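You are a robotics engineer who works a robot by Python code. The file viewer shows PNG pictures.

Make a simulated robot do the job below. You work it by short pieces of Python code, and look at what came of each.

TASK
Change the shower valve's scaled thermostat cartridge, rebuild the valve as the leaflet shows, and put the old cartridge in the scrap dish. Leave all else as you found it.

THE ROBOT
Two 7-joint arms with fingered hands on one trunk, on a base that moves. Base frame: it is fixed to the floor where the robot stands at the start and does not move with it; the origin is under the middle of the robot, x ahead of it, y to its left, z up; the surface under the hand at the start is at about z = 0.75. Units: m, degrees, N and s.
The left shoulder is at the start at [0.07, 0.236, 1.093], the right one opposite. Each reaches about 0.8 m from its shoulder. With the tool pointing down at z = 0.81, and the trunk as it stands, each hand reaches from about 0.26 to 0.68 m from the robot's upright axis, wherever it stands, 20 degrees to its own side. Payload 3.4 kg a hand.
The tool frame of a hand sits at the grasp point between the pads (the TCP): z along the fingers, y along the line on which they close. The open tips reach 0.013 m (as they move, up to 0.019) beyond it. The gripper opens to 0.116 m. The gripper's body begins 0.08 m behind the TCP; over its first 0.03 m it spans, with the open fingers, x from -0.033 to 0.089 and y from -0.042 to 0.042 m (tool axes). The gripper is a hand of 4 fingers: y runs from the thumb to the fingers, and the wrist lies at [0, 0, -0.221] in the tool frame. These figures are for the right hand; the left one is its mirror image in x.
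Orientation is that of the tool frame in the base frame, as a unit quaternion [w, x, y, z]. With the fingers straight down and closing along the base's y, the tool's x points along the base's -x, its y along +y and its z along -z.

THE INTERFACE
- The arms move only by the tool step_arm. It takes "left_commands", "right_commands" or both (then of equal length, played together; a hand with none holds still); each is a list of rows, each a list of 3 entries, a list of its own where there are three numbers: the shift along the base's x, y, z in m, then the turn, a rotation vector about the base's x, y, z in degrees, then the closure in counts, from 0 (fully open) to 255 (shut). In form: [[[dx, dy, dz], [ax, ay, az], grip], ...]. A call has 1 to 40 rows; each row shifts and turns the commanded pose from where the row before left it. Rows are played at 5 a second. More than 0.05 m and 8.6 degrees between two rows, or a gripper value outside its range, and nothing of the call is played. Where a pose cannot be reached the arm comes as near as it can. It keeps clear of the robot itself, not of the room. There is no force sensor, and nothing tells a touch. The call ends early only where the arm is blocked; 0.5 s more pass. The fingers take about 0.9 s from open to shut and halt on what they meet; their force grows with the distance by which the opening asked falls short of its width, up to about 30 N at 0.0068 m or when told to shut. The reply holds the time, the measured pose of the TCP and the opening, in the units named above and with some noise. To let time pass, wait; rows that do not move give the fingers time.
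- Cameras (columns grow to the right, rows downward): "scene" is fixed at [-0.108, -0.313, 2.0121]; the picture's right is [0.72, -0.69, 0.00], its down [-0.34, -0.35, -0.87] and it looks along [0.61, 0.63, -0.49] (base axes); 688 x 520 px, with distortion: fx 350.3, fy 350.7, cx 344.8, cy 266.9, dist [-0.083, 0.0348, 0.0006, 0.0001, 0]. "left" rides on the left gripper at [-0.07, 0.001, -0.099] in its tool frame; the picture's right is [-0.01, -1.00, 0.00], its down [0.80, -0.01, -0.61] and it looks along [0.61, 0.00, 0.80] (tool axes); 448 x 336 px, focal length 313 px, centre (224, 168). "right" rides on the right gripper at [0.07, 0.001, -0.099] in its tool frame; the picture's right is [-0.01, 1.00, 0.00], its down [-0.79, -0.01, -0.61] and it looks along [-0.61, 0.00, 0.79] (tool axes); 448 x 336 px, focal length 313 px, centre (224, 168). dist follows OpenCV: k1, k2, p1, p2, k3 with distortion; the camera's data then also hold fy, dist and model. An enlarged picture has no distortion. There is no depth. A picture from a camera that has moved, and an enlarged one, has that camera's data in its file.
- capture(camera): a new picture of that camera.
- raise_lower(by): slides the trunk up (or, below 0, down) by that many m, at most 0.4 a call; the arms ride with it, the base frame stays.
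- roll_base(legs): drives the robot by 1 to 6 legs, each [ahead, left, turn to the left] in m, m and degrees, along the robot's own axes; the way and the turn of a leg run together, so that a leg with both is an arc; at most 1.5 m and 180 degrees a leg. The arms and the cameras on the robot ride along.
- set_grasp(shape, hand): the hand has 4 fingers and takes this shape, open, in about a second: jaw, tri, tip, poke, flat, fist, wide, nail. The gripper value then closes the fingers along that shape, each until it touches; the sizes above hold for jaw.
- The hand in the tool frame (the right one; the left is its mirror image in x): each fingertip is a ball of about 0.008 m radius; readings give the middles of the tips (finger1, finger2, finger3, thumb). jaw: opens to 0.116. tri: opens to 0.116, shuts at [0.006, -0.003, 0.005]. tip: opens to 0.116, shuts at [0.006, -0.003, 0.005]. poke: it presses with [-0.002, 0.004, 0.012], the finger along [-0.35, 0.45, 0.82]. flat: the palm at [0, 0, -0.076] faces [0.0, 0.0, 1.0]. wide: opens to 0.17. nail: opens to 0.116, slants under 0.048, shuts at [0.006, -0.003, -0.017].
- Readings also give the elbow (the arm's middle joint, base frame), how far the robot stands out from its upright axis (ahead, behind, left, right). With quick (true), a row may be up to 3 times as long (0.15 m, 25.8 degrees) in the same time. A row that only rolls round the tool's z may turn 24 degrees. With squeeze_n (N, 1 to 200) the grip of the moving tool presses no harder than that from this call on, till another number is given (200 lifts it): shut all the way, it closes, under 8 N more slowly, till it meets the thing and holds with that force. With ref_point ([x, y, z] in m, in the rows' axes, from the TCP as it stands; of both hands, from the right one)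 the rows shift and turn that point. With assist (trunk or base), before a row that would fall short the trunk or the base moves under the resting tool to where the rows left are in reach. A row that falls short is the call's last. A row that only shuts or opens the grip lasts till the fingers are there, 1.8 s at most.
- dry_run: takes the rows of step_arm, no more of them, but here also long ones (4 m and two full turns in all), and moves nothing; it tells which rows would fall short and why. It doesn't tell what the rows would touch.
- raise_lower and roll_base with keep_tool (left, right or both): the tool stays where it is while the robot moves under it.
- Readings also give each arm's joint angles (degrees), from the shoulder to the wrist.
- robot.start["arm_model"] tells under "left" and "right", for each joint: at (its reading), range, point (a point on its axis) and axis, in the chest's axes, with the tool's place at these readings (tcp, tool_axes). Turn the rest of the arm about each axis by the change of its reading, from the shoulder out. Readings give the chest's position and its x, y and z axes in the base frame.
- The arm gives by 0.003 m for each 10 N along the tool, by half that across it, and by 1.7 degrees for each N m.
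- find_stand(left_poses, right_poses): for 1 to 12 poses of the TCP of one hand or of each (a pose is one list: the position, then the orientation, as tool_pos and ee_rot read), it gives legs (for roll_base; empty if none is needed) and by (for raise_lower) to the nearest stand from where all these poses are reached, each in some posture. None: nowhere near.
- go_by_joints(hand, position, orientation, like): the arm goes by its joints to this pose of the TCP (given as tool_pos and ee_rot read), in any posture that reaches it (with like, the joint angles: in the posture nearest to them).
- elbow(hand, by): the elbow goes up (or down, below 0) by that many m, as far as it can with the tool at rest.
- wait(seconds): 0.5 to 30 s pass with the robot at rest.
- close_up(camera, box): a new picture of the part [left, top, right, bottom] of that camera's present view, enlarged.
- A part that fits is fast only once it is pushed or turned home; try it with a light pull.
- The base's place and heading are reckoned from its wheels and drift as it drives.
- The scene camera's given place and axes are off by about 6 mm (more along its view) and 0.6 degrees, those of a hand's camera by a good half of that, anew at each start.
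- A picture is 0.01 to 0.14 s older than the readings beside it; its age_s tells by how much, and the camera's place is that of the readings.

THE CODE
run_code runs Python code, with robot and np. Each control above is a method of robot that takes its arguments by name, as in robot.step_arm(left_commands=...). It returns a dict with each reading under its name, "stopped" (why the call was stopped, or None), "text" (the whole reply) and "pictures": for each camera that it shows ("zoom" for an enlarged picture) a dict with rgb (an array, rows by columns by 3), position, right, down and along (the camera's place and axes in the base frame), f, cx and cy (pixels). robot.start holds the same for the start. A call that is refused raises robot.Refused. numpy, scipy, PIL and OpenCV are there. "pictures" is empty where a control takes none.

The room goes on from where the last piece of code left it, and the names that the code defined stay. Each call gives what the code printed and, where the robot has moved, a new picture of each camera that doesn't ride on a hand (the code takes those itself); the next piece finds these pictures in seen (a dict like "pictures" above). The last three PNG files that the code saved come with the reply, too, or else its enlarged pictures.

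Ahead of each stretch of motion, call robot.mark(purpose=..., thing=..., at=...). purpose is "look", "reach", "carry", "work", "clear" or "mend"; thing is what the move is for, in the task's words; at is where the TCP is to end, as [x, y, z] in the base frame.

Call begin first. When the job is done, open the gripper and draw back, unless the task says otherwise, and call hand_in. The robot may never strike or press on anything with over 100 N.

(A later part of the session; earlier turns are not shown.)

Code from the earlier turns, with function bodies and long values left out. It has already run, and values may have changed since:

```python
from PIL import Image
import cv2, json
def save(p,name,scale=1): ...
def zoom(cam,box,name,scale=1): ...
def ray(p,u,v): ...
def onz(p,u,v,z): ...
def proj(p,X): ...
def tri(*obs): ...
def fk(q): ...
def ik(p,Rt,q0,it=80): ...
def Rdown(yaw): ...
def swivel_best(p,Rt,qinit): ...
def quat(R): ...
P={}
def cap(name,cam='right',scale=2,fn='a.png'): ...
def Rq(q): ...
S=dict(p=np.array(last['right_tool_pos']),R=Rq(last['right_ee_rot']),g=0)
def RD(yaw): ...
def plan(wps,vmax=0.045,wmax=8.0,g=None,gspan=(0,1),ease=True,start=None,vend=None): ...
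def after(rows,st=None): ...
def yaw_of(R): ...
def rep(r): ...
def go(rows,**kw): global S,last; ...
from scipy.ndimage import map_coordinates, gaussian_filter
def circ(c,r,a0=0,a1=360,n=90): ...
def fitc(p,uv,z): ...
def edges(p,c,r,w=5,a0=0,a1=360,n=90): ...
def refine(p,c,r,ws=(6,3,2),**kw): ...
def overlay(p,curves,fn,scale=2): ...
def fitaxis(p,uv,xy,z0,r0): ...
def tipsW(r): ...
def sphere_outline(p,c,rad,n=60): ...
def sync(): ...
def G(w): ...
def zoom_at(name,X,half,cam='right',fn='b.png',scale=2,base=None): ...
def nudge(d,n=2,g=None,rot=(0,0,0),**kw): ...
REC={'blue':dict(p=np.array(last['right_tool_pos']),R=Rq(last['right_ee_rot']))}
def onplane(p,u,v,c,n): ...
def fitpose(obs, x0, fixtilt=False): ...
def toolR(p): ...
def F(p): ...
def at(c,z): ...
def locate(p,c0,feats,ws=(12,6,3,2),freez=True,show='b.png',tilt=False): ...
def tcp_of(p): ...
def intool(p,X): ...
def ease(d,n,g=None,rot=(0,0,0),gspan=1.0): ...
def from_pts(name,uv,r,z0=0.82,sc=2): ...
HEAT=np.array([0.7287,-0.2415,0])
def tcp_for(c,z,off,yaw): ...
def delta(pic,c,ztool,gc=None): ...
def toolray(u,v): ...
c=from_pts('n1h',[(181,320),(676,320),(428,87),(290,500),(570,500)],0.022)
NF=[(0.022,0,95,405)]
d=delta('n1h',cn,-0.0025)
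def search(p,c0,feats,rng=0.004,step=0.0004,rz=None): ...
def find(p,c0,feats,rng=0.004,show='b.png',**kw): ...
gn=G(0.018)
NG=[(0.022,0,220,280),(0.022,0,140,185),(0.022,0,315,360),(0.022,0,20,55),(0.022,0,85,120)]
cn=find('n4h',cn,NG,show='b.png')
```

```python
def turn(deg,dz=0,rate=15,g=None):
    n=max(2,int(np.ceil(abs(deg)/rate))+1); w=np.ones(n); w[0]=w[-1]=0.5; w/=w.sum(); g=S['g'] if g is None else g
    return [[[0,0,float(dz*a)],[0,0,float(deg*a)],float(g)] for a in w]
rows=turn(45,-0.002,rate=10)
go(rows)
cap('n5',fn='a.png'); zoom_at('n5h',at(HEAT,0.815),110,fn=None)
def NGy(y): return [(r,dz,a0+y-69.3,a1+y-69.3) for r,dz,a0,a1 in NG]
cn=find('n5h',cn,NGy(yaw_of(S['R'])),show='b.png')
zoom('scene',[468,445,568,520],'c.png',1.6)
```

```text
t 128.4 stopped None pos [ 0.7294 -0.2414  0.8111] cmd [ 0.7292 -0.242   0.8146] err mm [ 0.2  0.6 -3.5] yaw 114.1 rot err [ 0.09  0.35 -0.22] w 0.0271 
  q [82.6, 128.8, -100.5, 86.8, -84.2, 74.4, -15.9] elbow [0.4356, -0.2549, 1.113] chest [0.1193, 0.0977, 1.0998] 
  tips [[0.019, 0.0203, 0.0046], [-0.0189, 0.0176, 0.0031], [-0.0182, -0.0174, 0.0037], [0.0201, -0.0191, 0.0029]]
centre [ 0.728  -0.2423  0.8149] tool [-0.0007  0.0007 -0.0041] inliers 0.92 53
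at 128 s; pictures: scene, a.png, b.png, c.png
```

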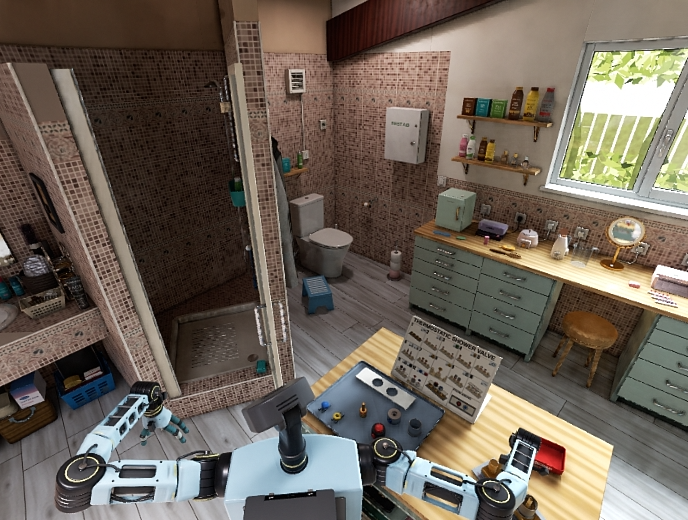

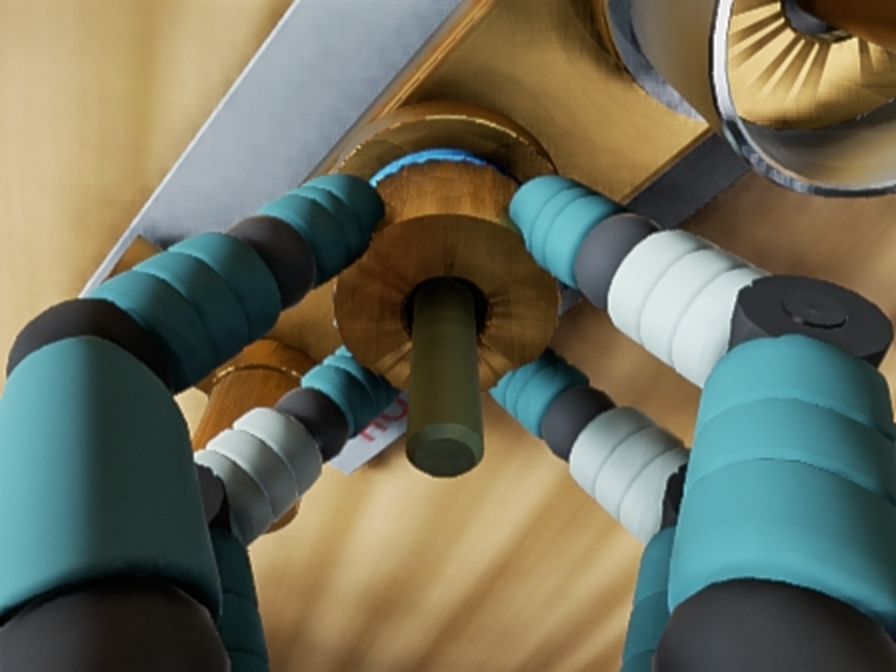

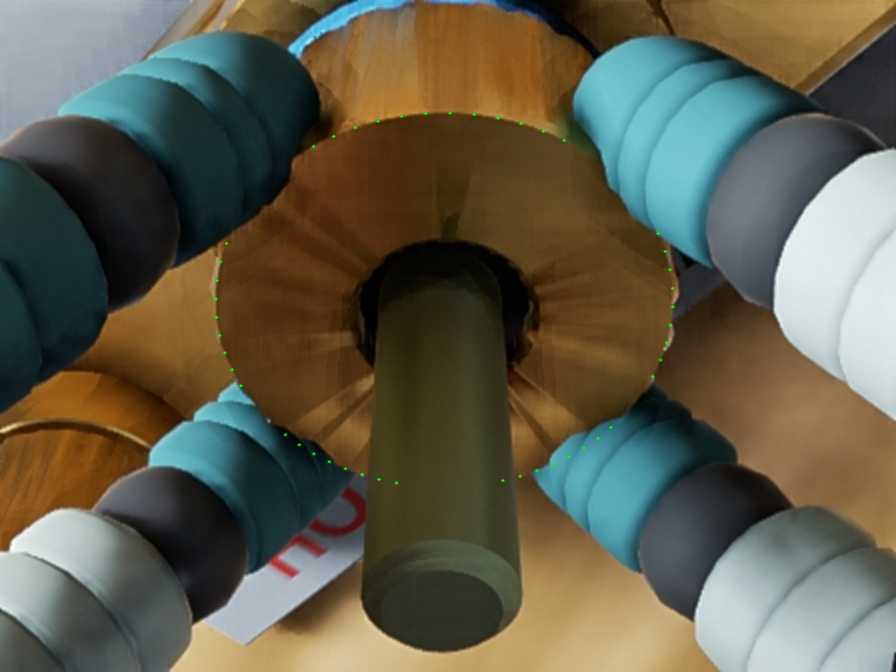

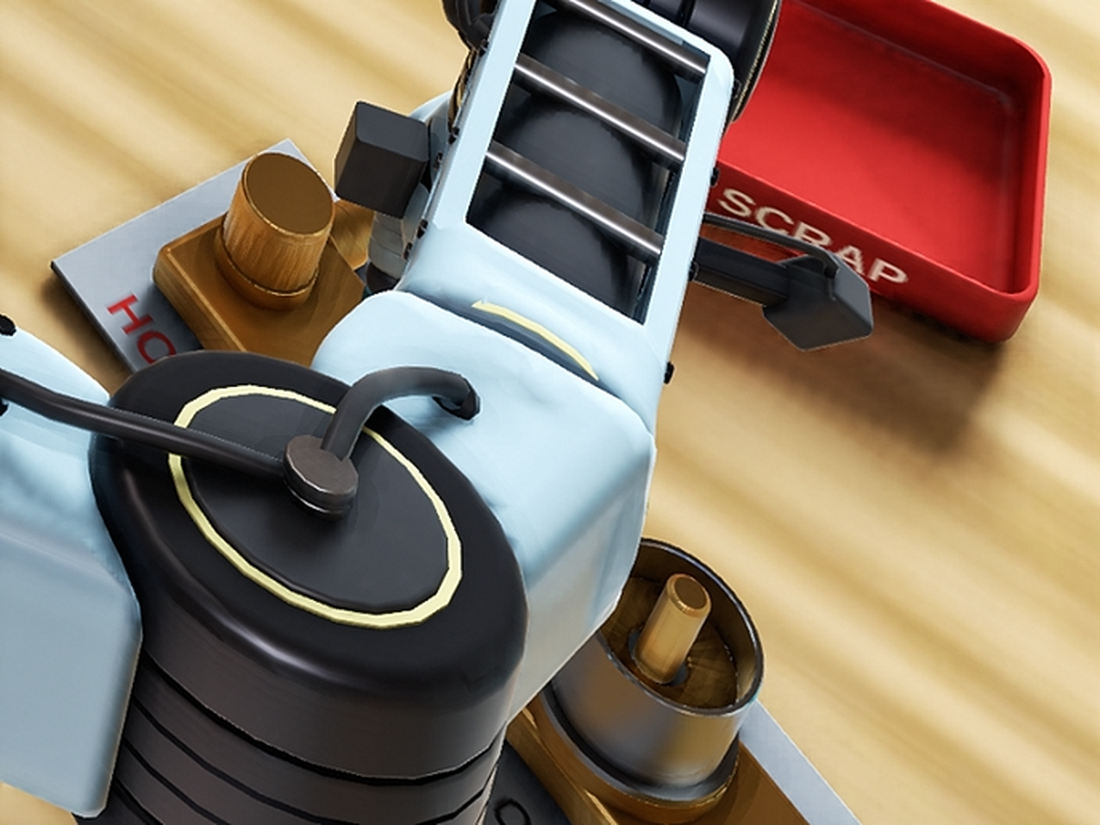

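```python
go(turn(135,0.0005,rate=18))
cap('n6',fn='a.png'); zoom_at('n6h',at(HEAT,0.815),110,fn=None)
cn=find('n6h',cn,NGy(yaw_of(S['R'])),show='b.png')
zoom('scene',[468,445,568,520],'c.png',1.6)
```

```text
t 130.7 stopped None pos [ 0.7293 -0.2454  0.8115] cmd [ 0.7292 -0.242   0.8151] err mm [ 0.1 -3.4 -3.6] yaw -110.8 rot err [-0.09 -0.07 -0.08] w 0.0268 
  q [86.1, 129.9, -100.2, 87.5, -87.2, 76.8, -150.6] elbow [0.4301, -0.2564, 1.1054] chest [0.1204, 0.0947, 1.0962] 
  tips [[0.0189, 0.0192, 0.0038], [-0.0192, 0.0159, 0.0031], [-0.0182, -0.0174, 0.0037], [0.0207, -0.0194, 0.0028]]
centre [ 0.729  -0.2461  0.8147] tool [-0.0007  0.0004 -0.0039] inliers 0.95 56
at 131 s; pictures: scene, a.png, b.png, c.png
```

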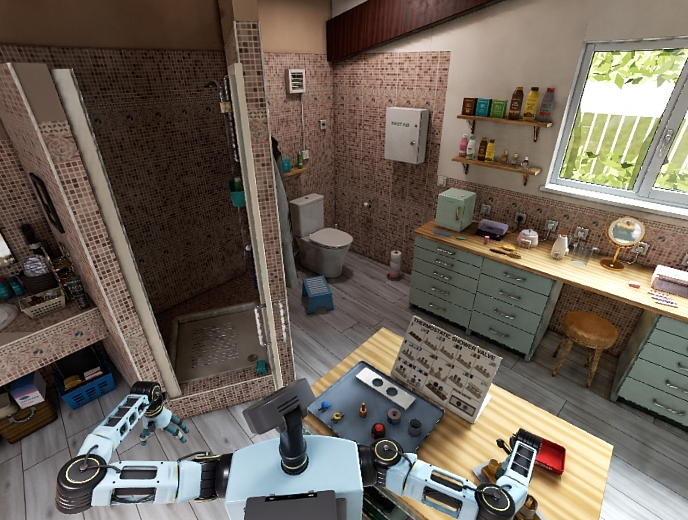

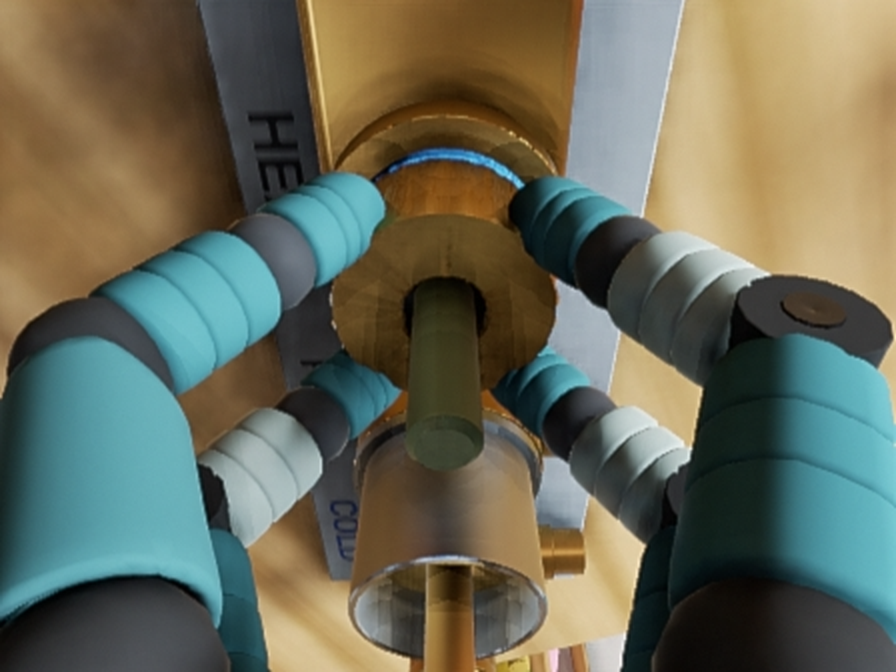

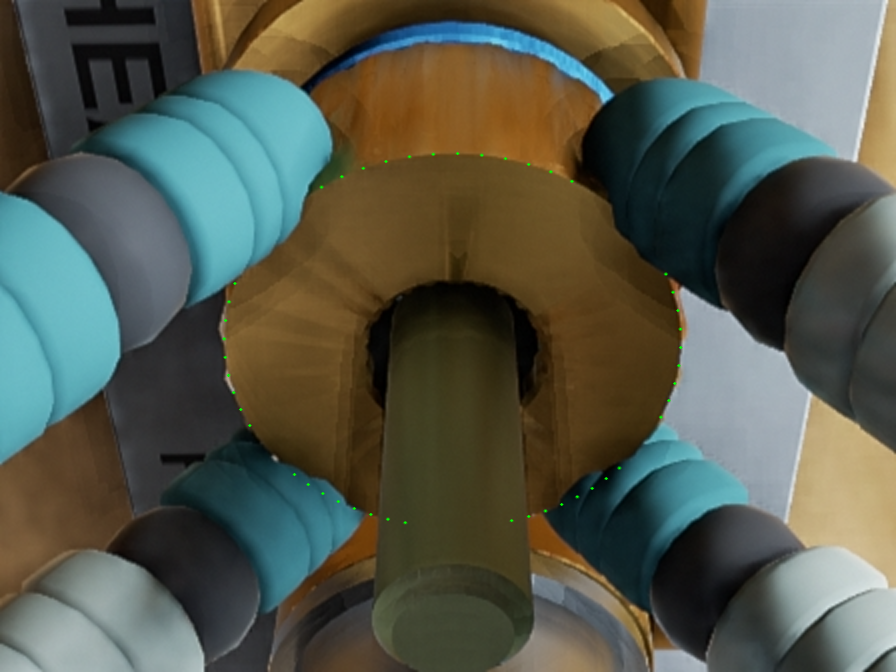

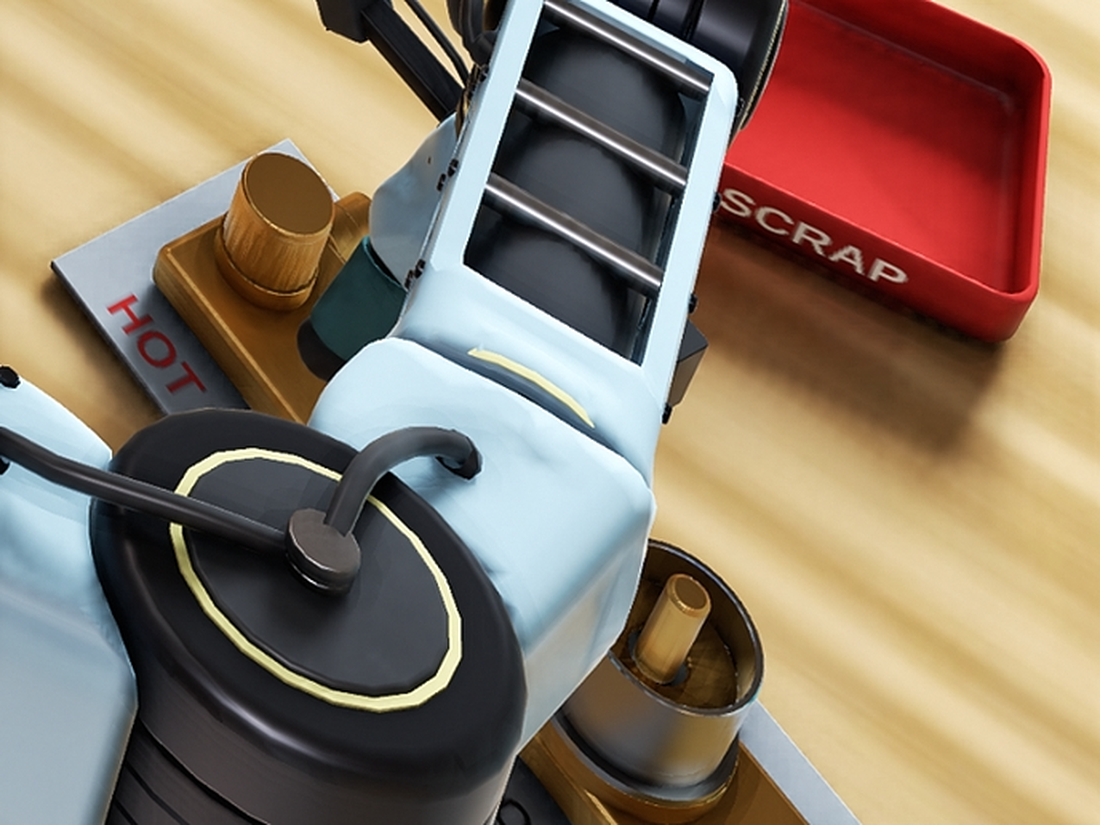

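```python
go([[[0,0,0],[0,0,0],G(0.039)]])
cap('n7',fn='a.png'); zoom_at('n7h',cn,110,fn=None)
def NFy(y): return [(0.022,0,y+26,y+334)]
cn=find('n7h',cn,NFy(yaw_of(S['R'])),rng=0.006,show='b.png')
```

```text
t 131.7 stopped None pos [ 0.73   -0.2416  0.8162] cmd [ 0.7292 -0.242   0.8151] err mm [0.8 0.4 1.1] yaw -110.8 rot err [ 0.04 -0.25 -0.08] w 0.0364 
  q [86.1, 129.8, -99.8, 87.4, -86.9, 77.1, -150.7] elbow [0.4297, -0.2544, 1.0987] chest [0.121, 0.0982, 1.097] 
  tips [[0.0185, 0.0247, 0.0039], [-0.0188, 0.0235, 0.0021], [-0.0192, -0.0237, 0.0025], [0.02, -0.0238, 0.0032]]
centre [ 0.7286 -0.2466  0.8143] tool [-0.0038  0.0002 -0.0004] inliers 0.94 84
at 132 s; pictures: scene, a.png, b.png
```

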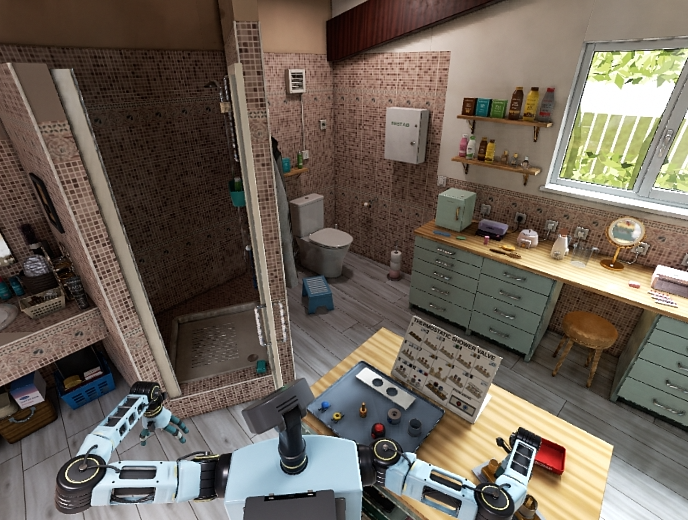

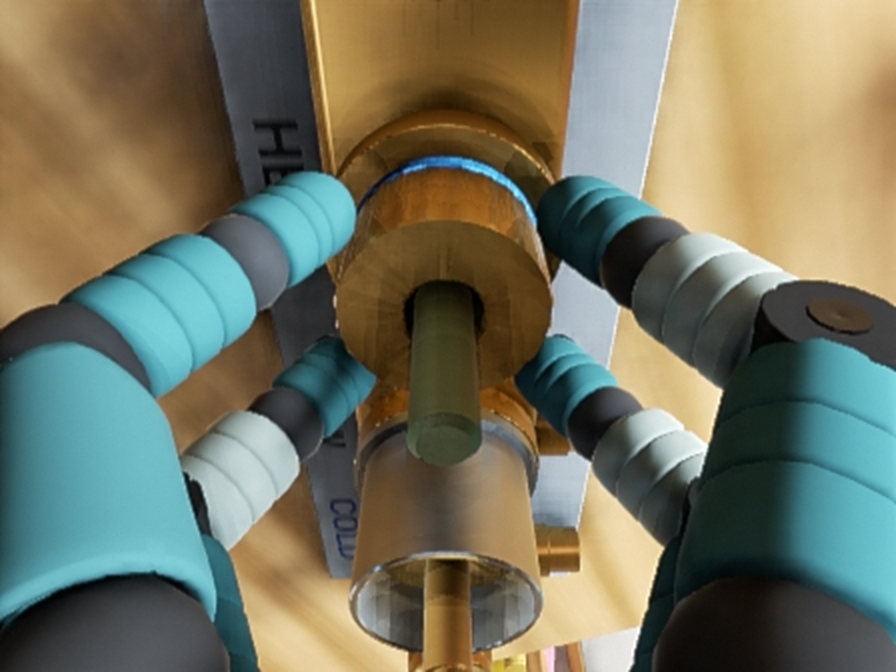

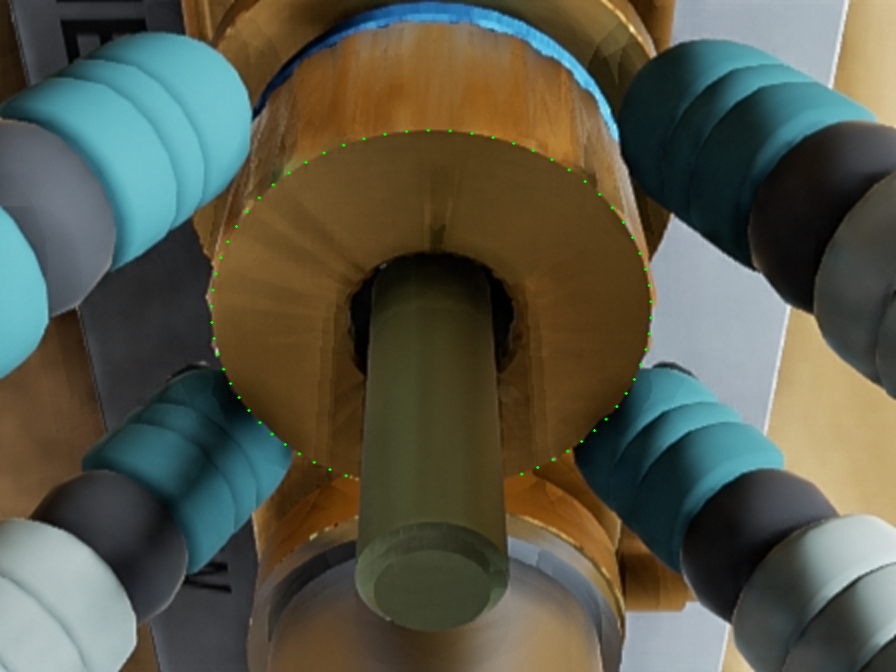

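```python
E_AX=np.array([0.0011,0.0003,0]); AX=np.array([-0.0018,0.0001,0])
PSI=69.3+180
off=intool('n7h',cn)-AX; off[2]=0
NC=S['p']+S['R'].apply(off); print(NC)
def stroke(dpsi,dz,rate=22,g=None,hop=0.0,ecc=True):
    """turn about the nut's axis NC; dz = rise over the stroke; hop = lift in mid-stroke"""
    global PSI
    n=int(np.ceil(abs(dpsi)/rate))+1; w=np.ones(n); w[0]=w[-1]=0.5; w/=w.sum(); s=np.cumsum(w)
    g=S['g'] if g is None else g; p0=S['p'].copy(); pp=p0.copy(); rows=[]
    err0=p0-(NC-RD(PSI).apply(E_AX)); err0[2]=0
    for i in range(n):
        q=NC-RD(PSI+dpsi*s[i]).apply(E_AX)+err0*max(0,1-(i+1)/2)
        q[2]=p0[2]+dz*s[i]+hop*min(1,(i+1)/2,(n-1-i)/2)
        rows.append([list(map(float,q-pp)),[0,0,float(dpsi*w[i])],float(g)]); pp=q
    PSI+=dpsi
    return rows
robot.mark(purpose='work',thing='nut on HEAT',at=list(at(HEAT,0.815)))
rows=stroke(-300,-0.003,g=G(0.041),hop=0.006)
print(robot.dry_run(right_commands=rows)['text'])
go(rows)
zoom_at('n8h',at(HEAT,0.815),110,fn=None)
cn=find('n8h',np.array([0.7286,-0.243,0.815]),NFy(PSI),rng=0.006,show='b.png')
```

```text
[ 0.7286 -0.2439  0.8151]
every row is in reach
right fingertips at the last pose, as now bent (base frame): [[0.737, -0.214, 0.808], [0.759, -0.245, 0.809], [0.723, -0.275, 0.809], [0.698, -0.244, 0.809]]
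Traceback (most recent call last):
  File "code72", line 21, in <module>
    go(rows)
    ~~^^^^^^
  File "code9", line 49, in go
    r=robot.step_arm(right_commands=ch,**kw); last=r
Refused: row 1 steps farther than a row can; nothing moved
at 132 s; pictures: scene
```

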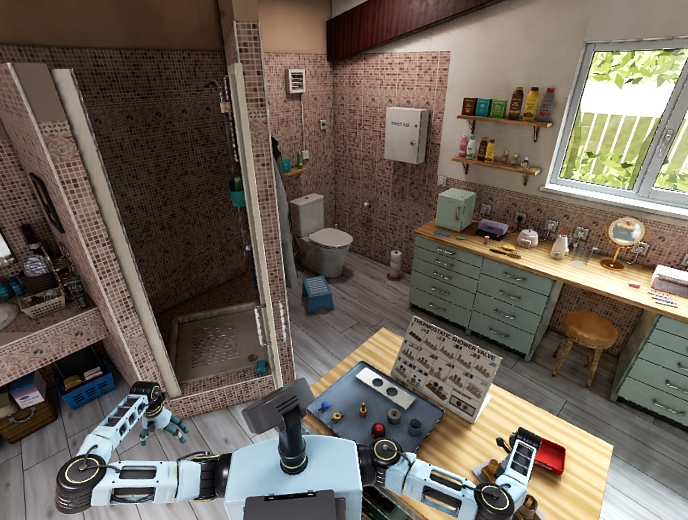

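```python
PSI=249.3
def stroke(dpsi,dz,rate=22,g=None,hop=0.0,dz0=0.0):
    """turn about the nut's axis NC; dz = rise over the stroke; hop = lift in mid-stroke"""
    sg=np.sign(dpsi); n=int(np.ceil((abs(dpsi)-16)/rate)); a=np.r_[8,np.full(n,(abs(dpsi)-16)/n),8]*sg; s=np.cumsum(a)/dpsi
    g=S['g'] if g is None else g; p0=S['p'].copy(); pp=p0.copy(); rows=[]
    for i in range(len(a)):
        q=NC-RD(PSI+dpsi*s[i]).apply(E_AX)
        q[2]=p0[2]+dz0+(dz*s[i] if not hop else (hop if i<len(a)-1 else dz))
        rows.append([list(map(float,q-pp)),[0,0,float(a[i])],float(g)]); pp=q
    return rows
def do_stroke(dpsi,*a,**k):
    global PSI
    go(stroke(dpsi,*a,**k)); PSI+=dpsi
do_stroke(-300,-0.003,g=G(0.041),hop=0.005)
zoom_at('n8h',at(HEAT,0.815),110,fn=None)
cn=find('n8h',np.array([0.7286,-0.243,0.815]),NFy(PSI),rng=0.006,show='b.png')
```

```text
t 135.3 stopped None pos [ 0.7297 -0.2437  0.8122] cmd [ 0.7291 -0.2449  0.8121] err mm [0.6 1.2 0.1] yaw -50.7 rot err [ 0.11 -0.31  0.03] w 0.0411 
  q [73.8, 128.7, -97.9, 87.0, -78.1, 69.9, 147.7] elbow [0.4399, -0.2525, 1.1317] chest [0.1194, 0.096, 1.094] 
  tips [[0.0187, 0.0278, 0.0041], [-0.0187, 0.0279, 0.0044], [-0.0188, -0.0278, 0.0058], [0.0191, -0.0275, 0.0033]]
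centre [ 0.7313 -0.2452  0.8156] tool [-0.0014  0.0008 -0.0036] inliers 0.91 93
at 135 s; pictures: scene, b.png
```

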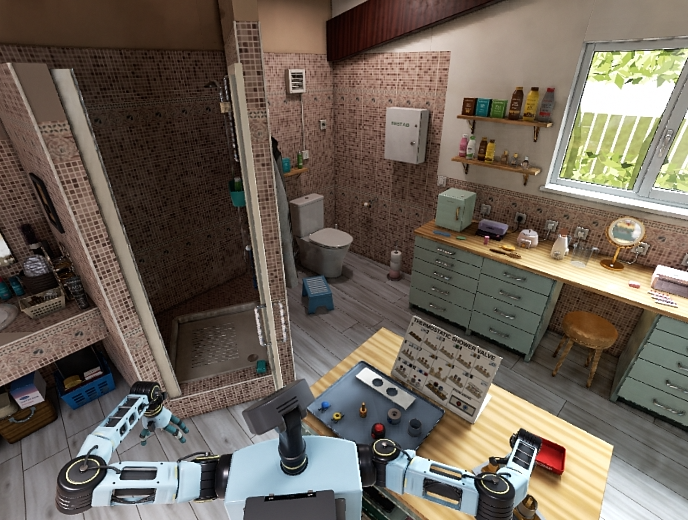

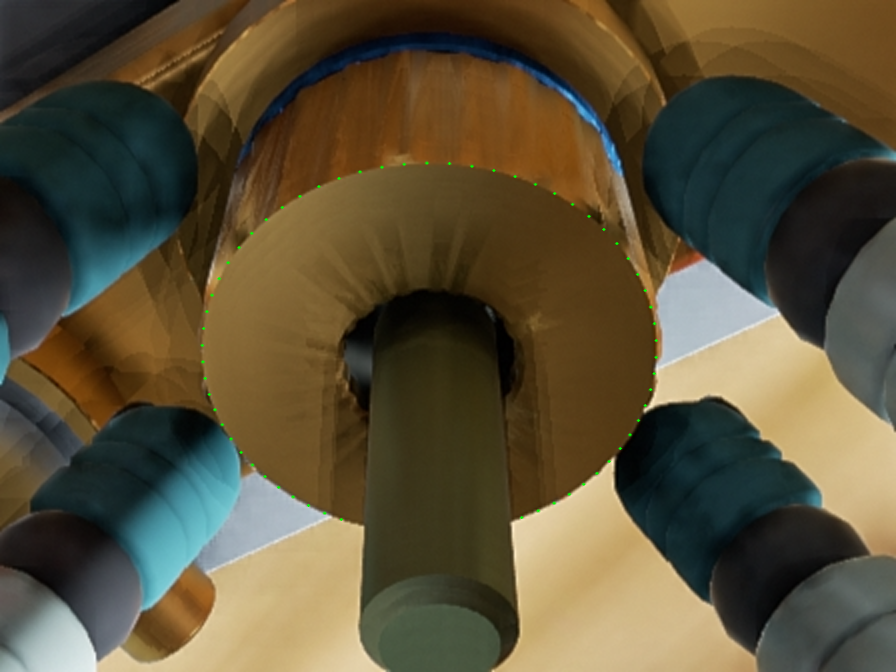

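```python
go([[[0,0,0],[0,0,0],gn]])
do_stroke(300,0.0027,dz0=0.0015)
cap('n9',fn='a.png'); zoom_at('n9h',at(HEAT,0.818),110,fn=None)
cn=find('n9h',tcp_of('n9h')+toolR(P['n9h'])@[-0.0007,0.0004,-0.004],NGy(PSI),show='b.png')
```

```text
t 137.0 stopped None pos [ 0.7291 -0.244   0.8112] cmd [ 0.7291 -0.2449  0.8121] err mm [ 0.   0.9 -0.9] yaw -50.7 rot err [ 0.05 -0.15  0.03] w 0.0259 
  q [73.7, 128.6, -98.0, 87.0, -78.2, 69.8, 147.6] elbow [0.4399, -0.2525, 1.1317] chest [0.1213, 0.0969, 1.0931] 
  tips [[0.0188, 0.0203, 0.0048], [-0.0194, 0.0183, 0.0047], [-0.0187, -0.0169, 0.0044], [0.0194, -0.0179, 0.003]]
t 140.5 stopped None pos [ 0.7287 -0.2453  0.8118] cmd [ 0.7279 -0.2448  0.8163] err mm [ 0.8 -0.5 -4.5] yaw -110.8 rot err [-0.25 -0.04 -0.08] w 0.0252 
  q [84.3, 130.0, -99.1, 87.6, -85.9, 76.7, -150.9] elbow [0.4314, -0.2558, 1.1014] chest [0.1218, 0.0964, 1.0924] 
  tips [[0.0191, 0.0188, 0.0042], [-0.0194, 0.0164, 0.0041], [-0.0192, -0.0174, 0.0032], [0.0194, -0.0179, 0.003]]
centre [ 0.7291 -0.2454  0.8153] tool [-0.0013  0.0004 -0.0047] inliers 0.93 55
at 141 s; pictures: scene, a.png, b.png
```

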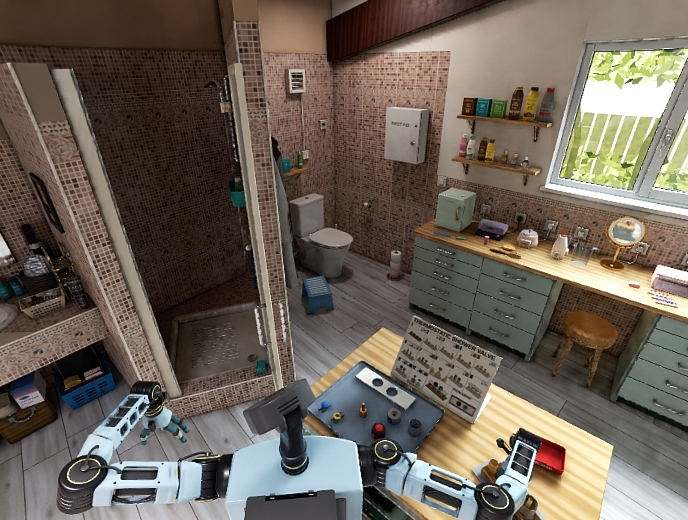

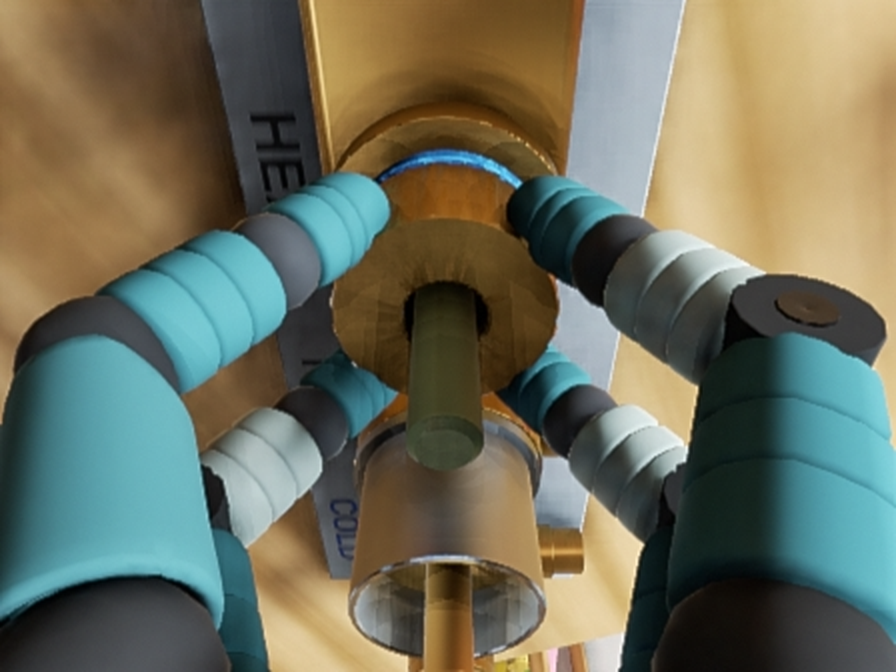

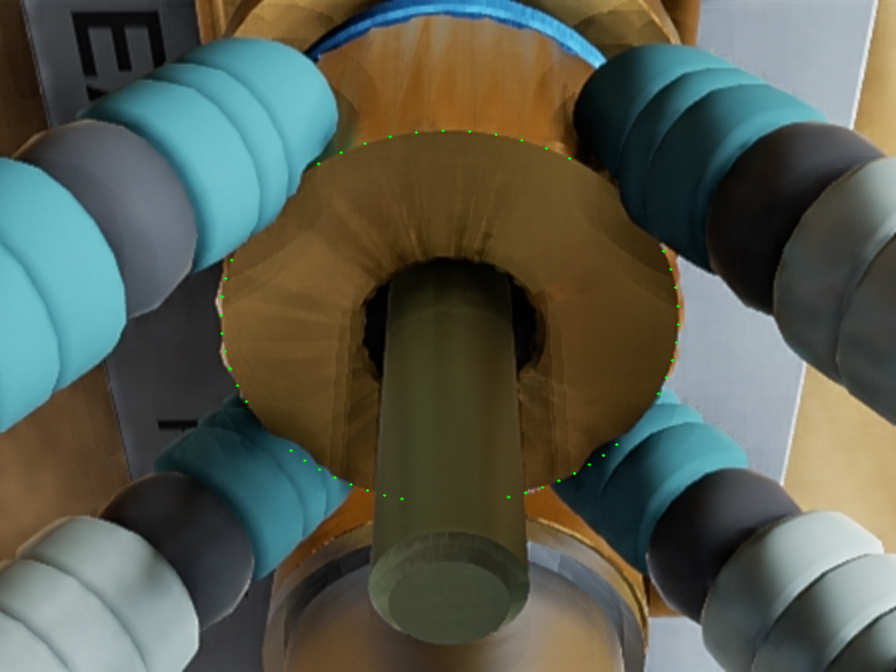

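```python
def boss_nut(name,y):
    p=F(name)
    c0=tcp_of(name)+toolR(p)@[-0.0007,0.0004,-0.004]
    cb_=find(name,c0+[0,0,-0.031],[(0.0296,0,y+180-62,y+180+62)],rng=0.003,show=None,freez=True)
    return cb_
ims=[cv2.resize(P[k]['rgb'][40:130,150:300].astype(np.uint8),None,fx=6,fy=6,interpolation=cv2.INTER_CUBIC) for k in ('n6','n9')]
Image.fromarray(np.vstack(ims)).save('a.png')
def shift(a,b,box):
    l,t,r,bb=box; A=cv2.cvtColor(P[a]['rgb'].astype(np.uint8),cv2.COLOR_RGB2GRAY).astype(np.float32); Bm=cv2.cvtColor(P[b]['rgb'].astype(np.uint8),cv2.COLOR_RGB2GRAY).astype(np.float32)
    W=np.array([[1,0,l],[0,1,t]],np.float32)
    cc,W=cv2.findTransformECC(A[t:bb,l:r].copy(),Bm,W,cv2.MOTION_TRANSLATION,(3,100,1e-5),None,3); return np.round(W[:,2]-[l,t],2),round(cc,3)
for n,b in dict(HE=(115,50,155,95),bossedge=(185,48,265,68),COLD=(160,245,180,288),sleeve=(175,270,275,330),pipe=(268,255,300,292),rightedge=(280,5,345,60),nut_edge=(200,100,245,116)).items(): print(n,shift('n6','n9',b))
```

```text
HE (array([0.94, 0.21]), 0.983)
bossedge (array([0.25, 0.94]), 0.975)
COLD (array([-0.08, -0.65]), 0.989)
sleeve (array([-0.32, -0.67]), 0.991)
pipe (array([-0.49, -0.28]), 0.994)
rightedge (array([0.43, 0.75]), 0.998)
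nut_edge (array([1.61, 2.72]), 0.879)
at 141 s; pictures: a.png
```

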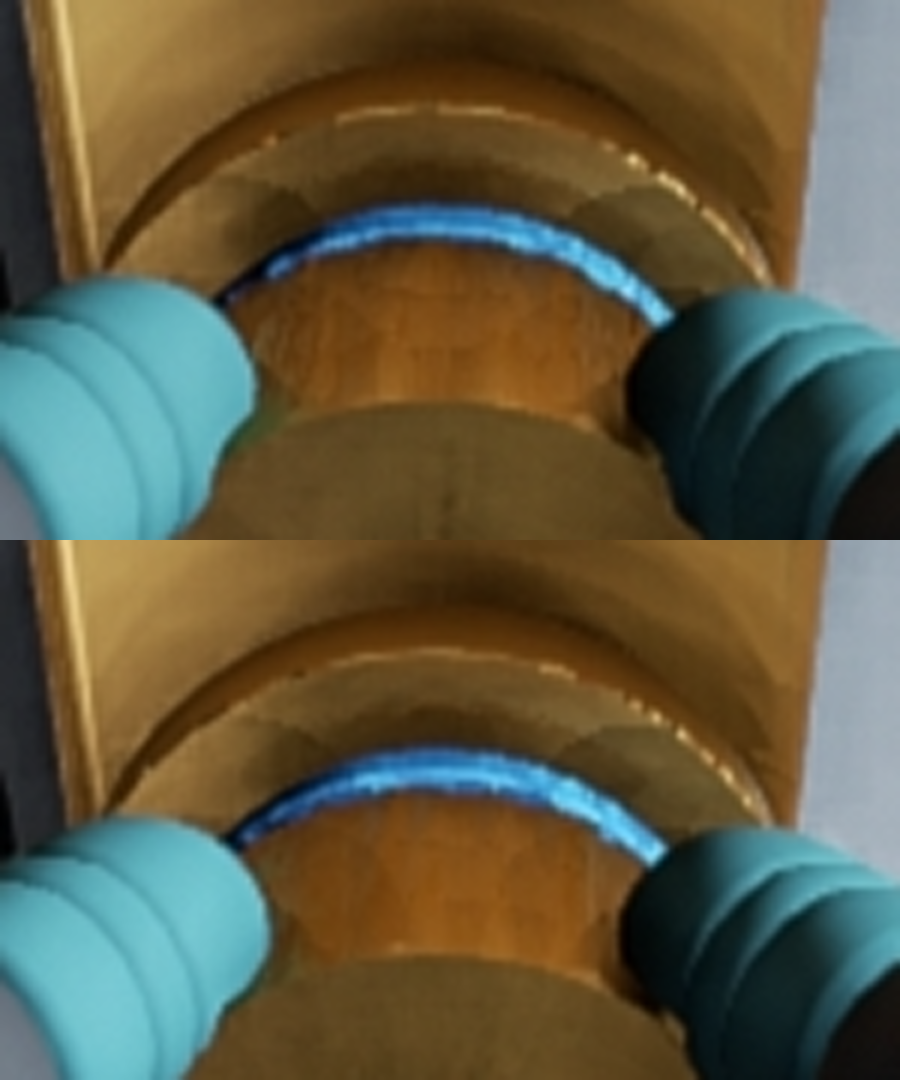

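```python
go([[[0,0,-0.002],[0,0,0],G(0.041)]])
do_stroke(-300,-0.0012,hop=0.005)
go([[[0,0,0],[0,0,0],gn]])
do_stroke(300,0.002,dz0=0.0015)
cap('n10',fn='a.png'); zoom_at('n10h',at(HEAT,0.818),110,fn=None)
cn=find('n10h',tcp_of('n10h')+toolR(P['n10h'])@[-0.0007,0.0004,-0.004],NGy(PSI),show='b.png')
ims=[cv2.resize(P[k]['rgb'][40:130,150:300].astype(np.uint8),None,fx=6,fy=6,interpolation=cv2.INTER_CUBIC) for k in ('n9','n10')]
Image.fromarray(np.vstack(ims)).save('c.png')
```

```text
t 141.9 stopped None pos [ 0.729  -0.2444  0.815 ] cmd [ 0.7279 -0.2448  0.8143] err mm [1.1 0.4 0.7] yaw -110.8 rot err [-0.25 -0.04 -0.08] w 0.0415 
  q [84.2, 129.9, -98.9, 87.4, -85.8, 77.0, -151.0] elbow [0.4311, -0.2544, 1.1033] chest [0.1198, 0.0963, 1.0928] 
  tips [[0.018, 0.028, 0.0052], [-0.0186, 0.029, 0.004], [-0.0188, -0.0297, 0.005], [0.0185, -0.0284, 0.0051]]
t 145.5 stopped None pos [ 0.73   -0.2436  0.8122] cmd [ 0.7291 -0.2449  0.8131] err mm [ 0.9  1.3 -0.9] yaw -50.7 rot err [-0.1   0.05  0.03] w 0.0416 
  q [70.8, 128.1, -97.2, 86.7, -76.2, 68.8, 147.3] elbow [0.4428, -0.2496, 1.138] chest [0.1205, 0.0975, 1.0938] 
  tips [[0.0187, 0.0276, 0.0037], [-0.0186, 0.029, 0.004], [-0.0188, -0.0297, 0.005], [0.0185, -0.0284, 0.0051]]
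t 146.7 stopped None pos [ 0.7302 -0.2436  0.8133] cmd [ 0.7291 -0.2449  0.8131] err mm [1.1 1.3 0.2] yaw -50.6 rot err [-0.1   0.05  0.13] w 0.0271 
  q [70.9, 128.1, -97.4, 86.7, -76.2, 68.6, 147.2] elbow [0.4434, -0.2487, 1.1409] chest [0.1207, 0.0974, 1.0937] 
  tips [[0.0188, 0.0201, 0.0039], [-0.0192, 0.0183, 0.0028], [-0.0202, -0.0183, 0.0042], [0.0205, -0.0182, 0.0028]]
t 150.4 stopped None pos [ 0.7297 -0.2441  0.8136] cmd [ 0.7279 -0.2448  0.8166] err mm [ 1.8  0.7 -3. ] yaw -110.6 rot err [-0.22  0.12  0.08] w 0.0268 
  q [82.5, 129.7, -98.1, 87.3, -84.7, 76.6, -151.3] elbow [0.4284, -0.2543, 1.1018] chest [0.1227, 0.0966, 1.0878] 
  tips [[0.019, 0.0191, 0.0035], [-0.0189, 0.0175, 0.0033], [-0.019, -0.0165, 0.0042], [0.0192, -0.0178, 0.0036]]
centre [ 0.7291 -0.2454  0.8167] tool [-0.0014  0.0002 -0.0056] inliers 0.82 56
at 150 s; pictures: scene, a.png, b.png, c.png
```

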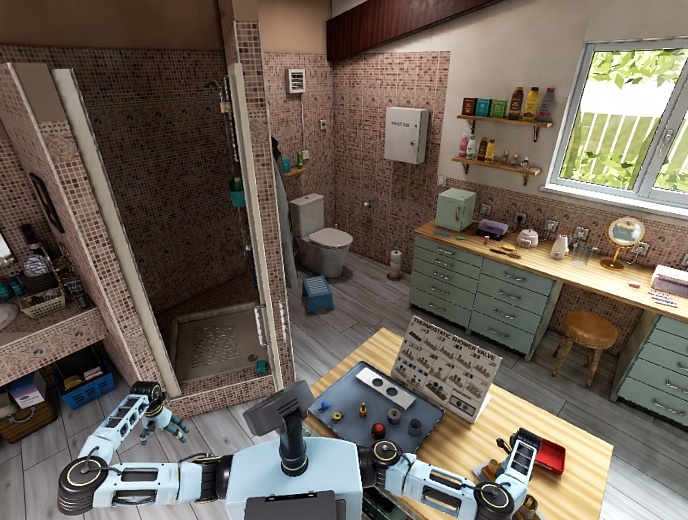

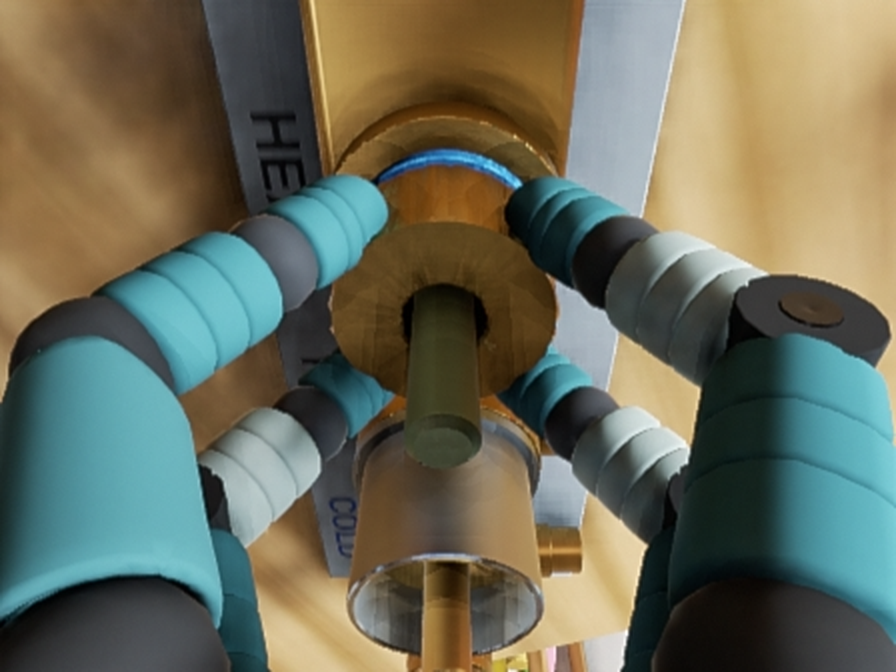

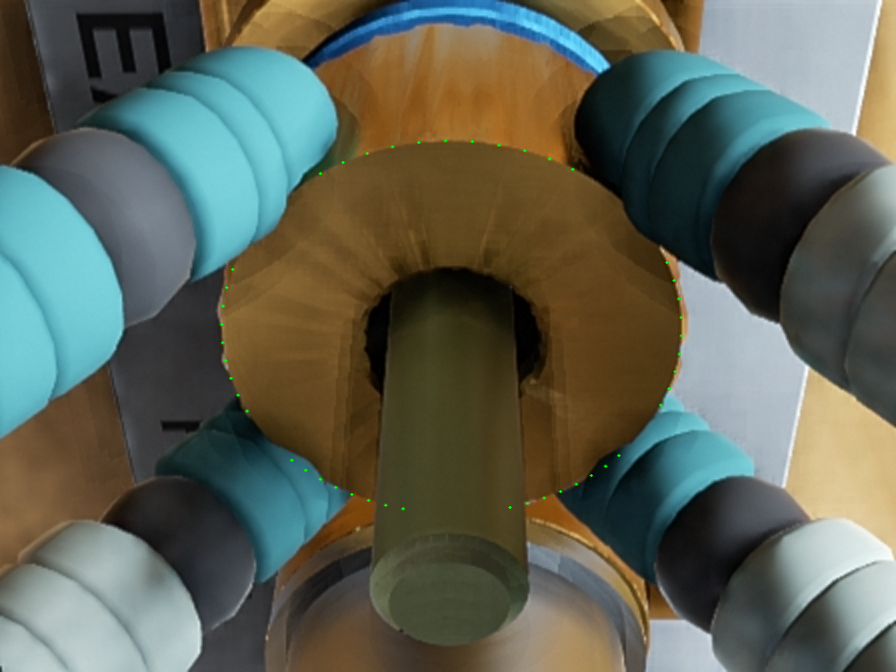

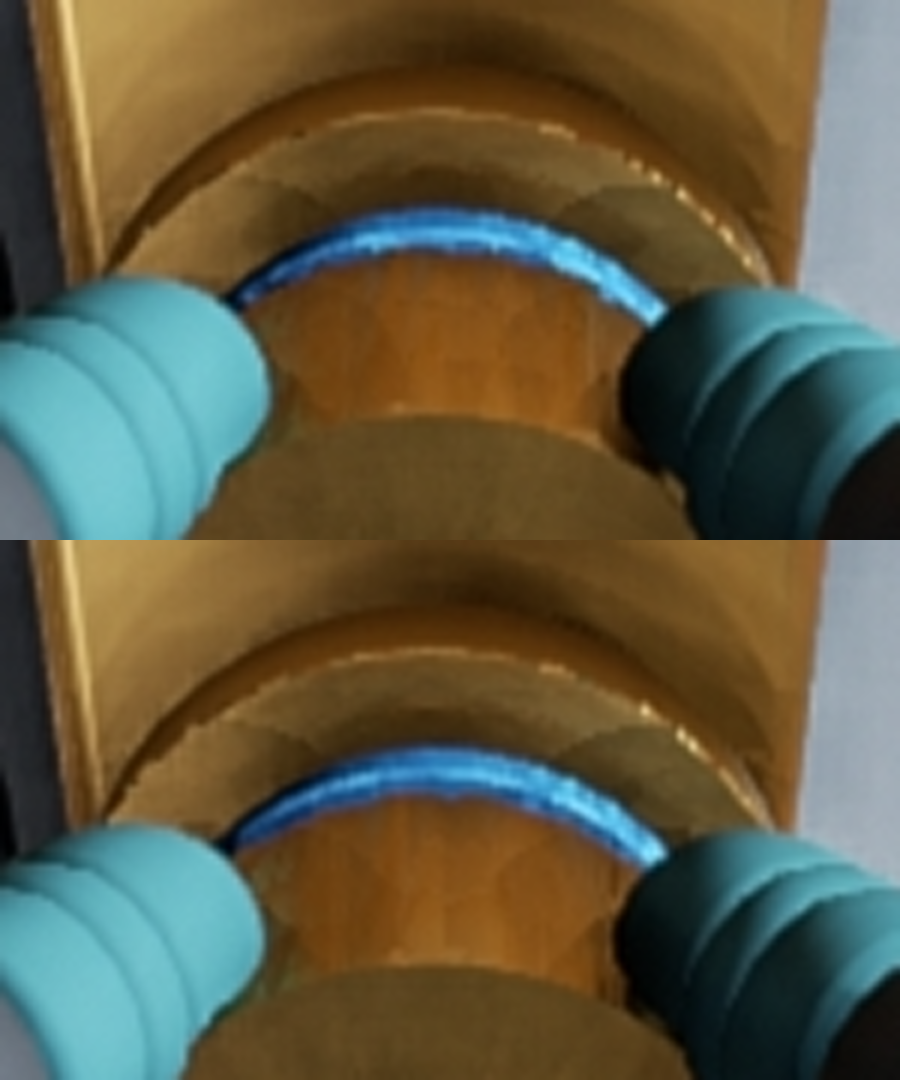

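```python
def unscrew_stroke(name,zback):
    go([[[0,0,-0.002],[0,0,0],G(0.041)]])
    do_stroke(-300,zback,hop=0.005)
    go([[[0,0,0],[0,0,0],gn]])
    do_stroke(300,0.0018,dz0=0.0015)
    cap(name,fn='a.png'); zoom_at(name+'h',at(HEAT,0.82),110,fn=None)
    return find(name+'h',tcp_of(name)+toolR(P[name])@[-0.001,0.0004,-0.004],NGy(PSI),show='b.png')
cn=unscrew_stroke('n11',0.0012)
ims=[cv2.resize(P[k]['rgb'][40:130,150:300].astype(np.uint8),None,fx=6,fy=6,interpolation=cv2.INTER_CUBIC) for k in ('n10','n11')]
Image.fromarray(np.vstack(ims)).save('c.png')
```

```text
t 151.2 stopped None pos [ 0.7291 -0.2437  0.8139] cmd [ 0.7279 -0.2448  0.8146] err mm [ 1.2  1.1 -0.7] yaw -110.8 rot err [-0.07  0.09 -0.08] w 0.0397 
  q [82.4, 129.6, -98.0, 87.3, -84.6, 76.5, -151.1] elbow [0.4284, -0.2543, 1.1018] chest [0.1203, 0.0968, 1.0873] 
  tips [[0.0185, 0.0264, 0.0044], [-0.0198, 0.026, 0.0036], [-0.0189, -0.0259, 0.0038], [0.0181, -0.0264, 0.0048]]
t 154.9 stopped None pos [ 0.7294 -0.2459  0.8139] cmd [ 0.7291 -0.2449  0.8158] err mm [ 0.3 -1.  -1.9] yaw -50.8 rot err [ 0.01 -0.26 -0.12] w 0.0421 
  q [64.1, 128.6, -94.9, 87.3, -71.5, 65.9, 146.2] elbow [0.444, -0.2472, 1.1494] chest [0.1204, 0.0969, 1.087] 
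  tips [[0.0196, 0.0295, 0.0054], [-0.0188, 0.029, 0.0032], [-0.0188, -0.0297, 0.0038], [0.0185, -0.0289, 0.0042]]
t 155.9 stopped None pos [ 0.7298 -0.2441  0.8139] cmd [ 0.7291 -0.2449  0.8158] err mm [ 0.7  0.8 -1.9] yaw -50.7 rot err [ 0.11 -0.31  0.03] w 0.0273 
  q [64.1, 128.7, -94.9, 87.6, -71.5, 65.8, 146.2] elbow [0.444, -0.2472, 1.1494] chest [0.1207, 0.0971, 1.0869] 
  tips [[0.0197, 0.0182, 0.0036], [-0.0189, 0.0191, 0.0032], [-0.019, -0.0181, 0.0026], [0.0185, -0.0175, 0.0028]]
t 159.5 stopped None pos [ 0.729  -0.2433  0.8145] cmd [ 0.7279 -0.2448  0.8191] err mm [ 1.1  1.5 -4.6] yaw -110.9 rot err [-0.16  0.03 -0.24] w 0.0269 
  q [81.6, 129.8, -97.7, 87.6, -84.1, 76.2, -151.0] elbow [0.4326, -0.2571, 1.1067] chest [0.1221, 0.0963, 1.0886] 
  tips [[0.0193, 0.0176, 0.0042], [-0.019, 0.0182, 0.003], [-0.019, -0.0181, 0.0026], [0.0199, -0.0182, 0.0027]]
centre [ 0.7286 -0.2461  0.8194] tool [-0.0015  0.     -0.0047] inliers 0.88 43
at 160 s; pictures: scene, a.png, b.png, c.png
```

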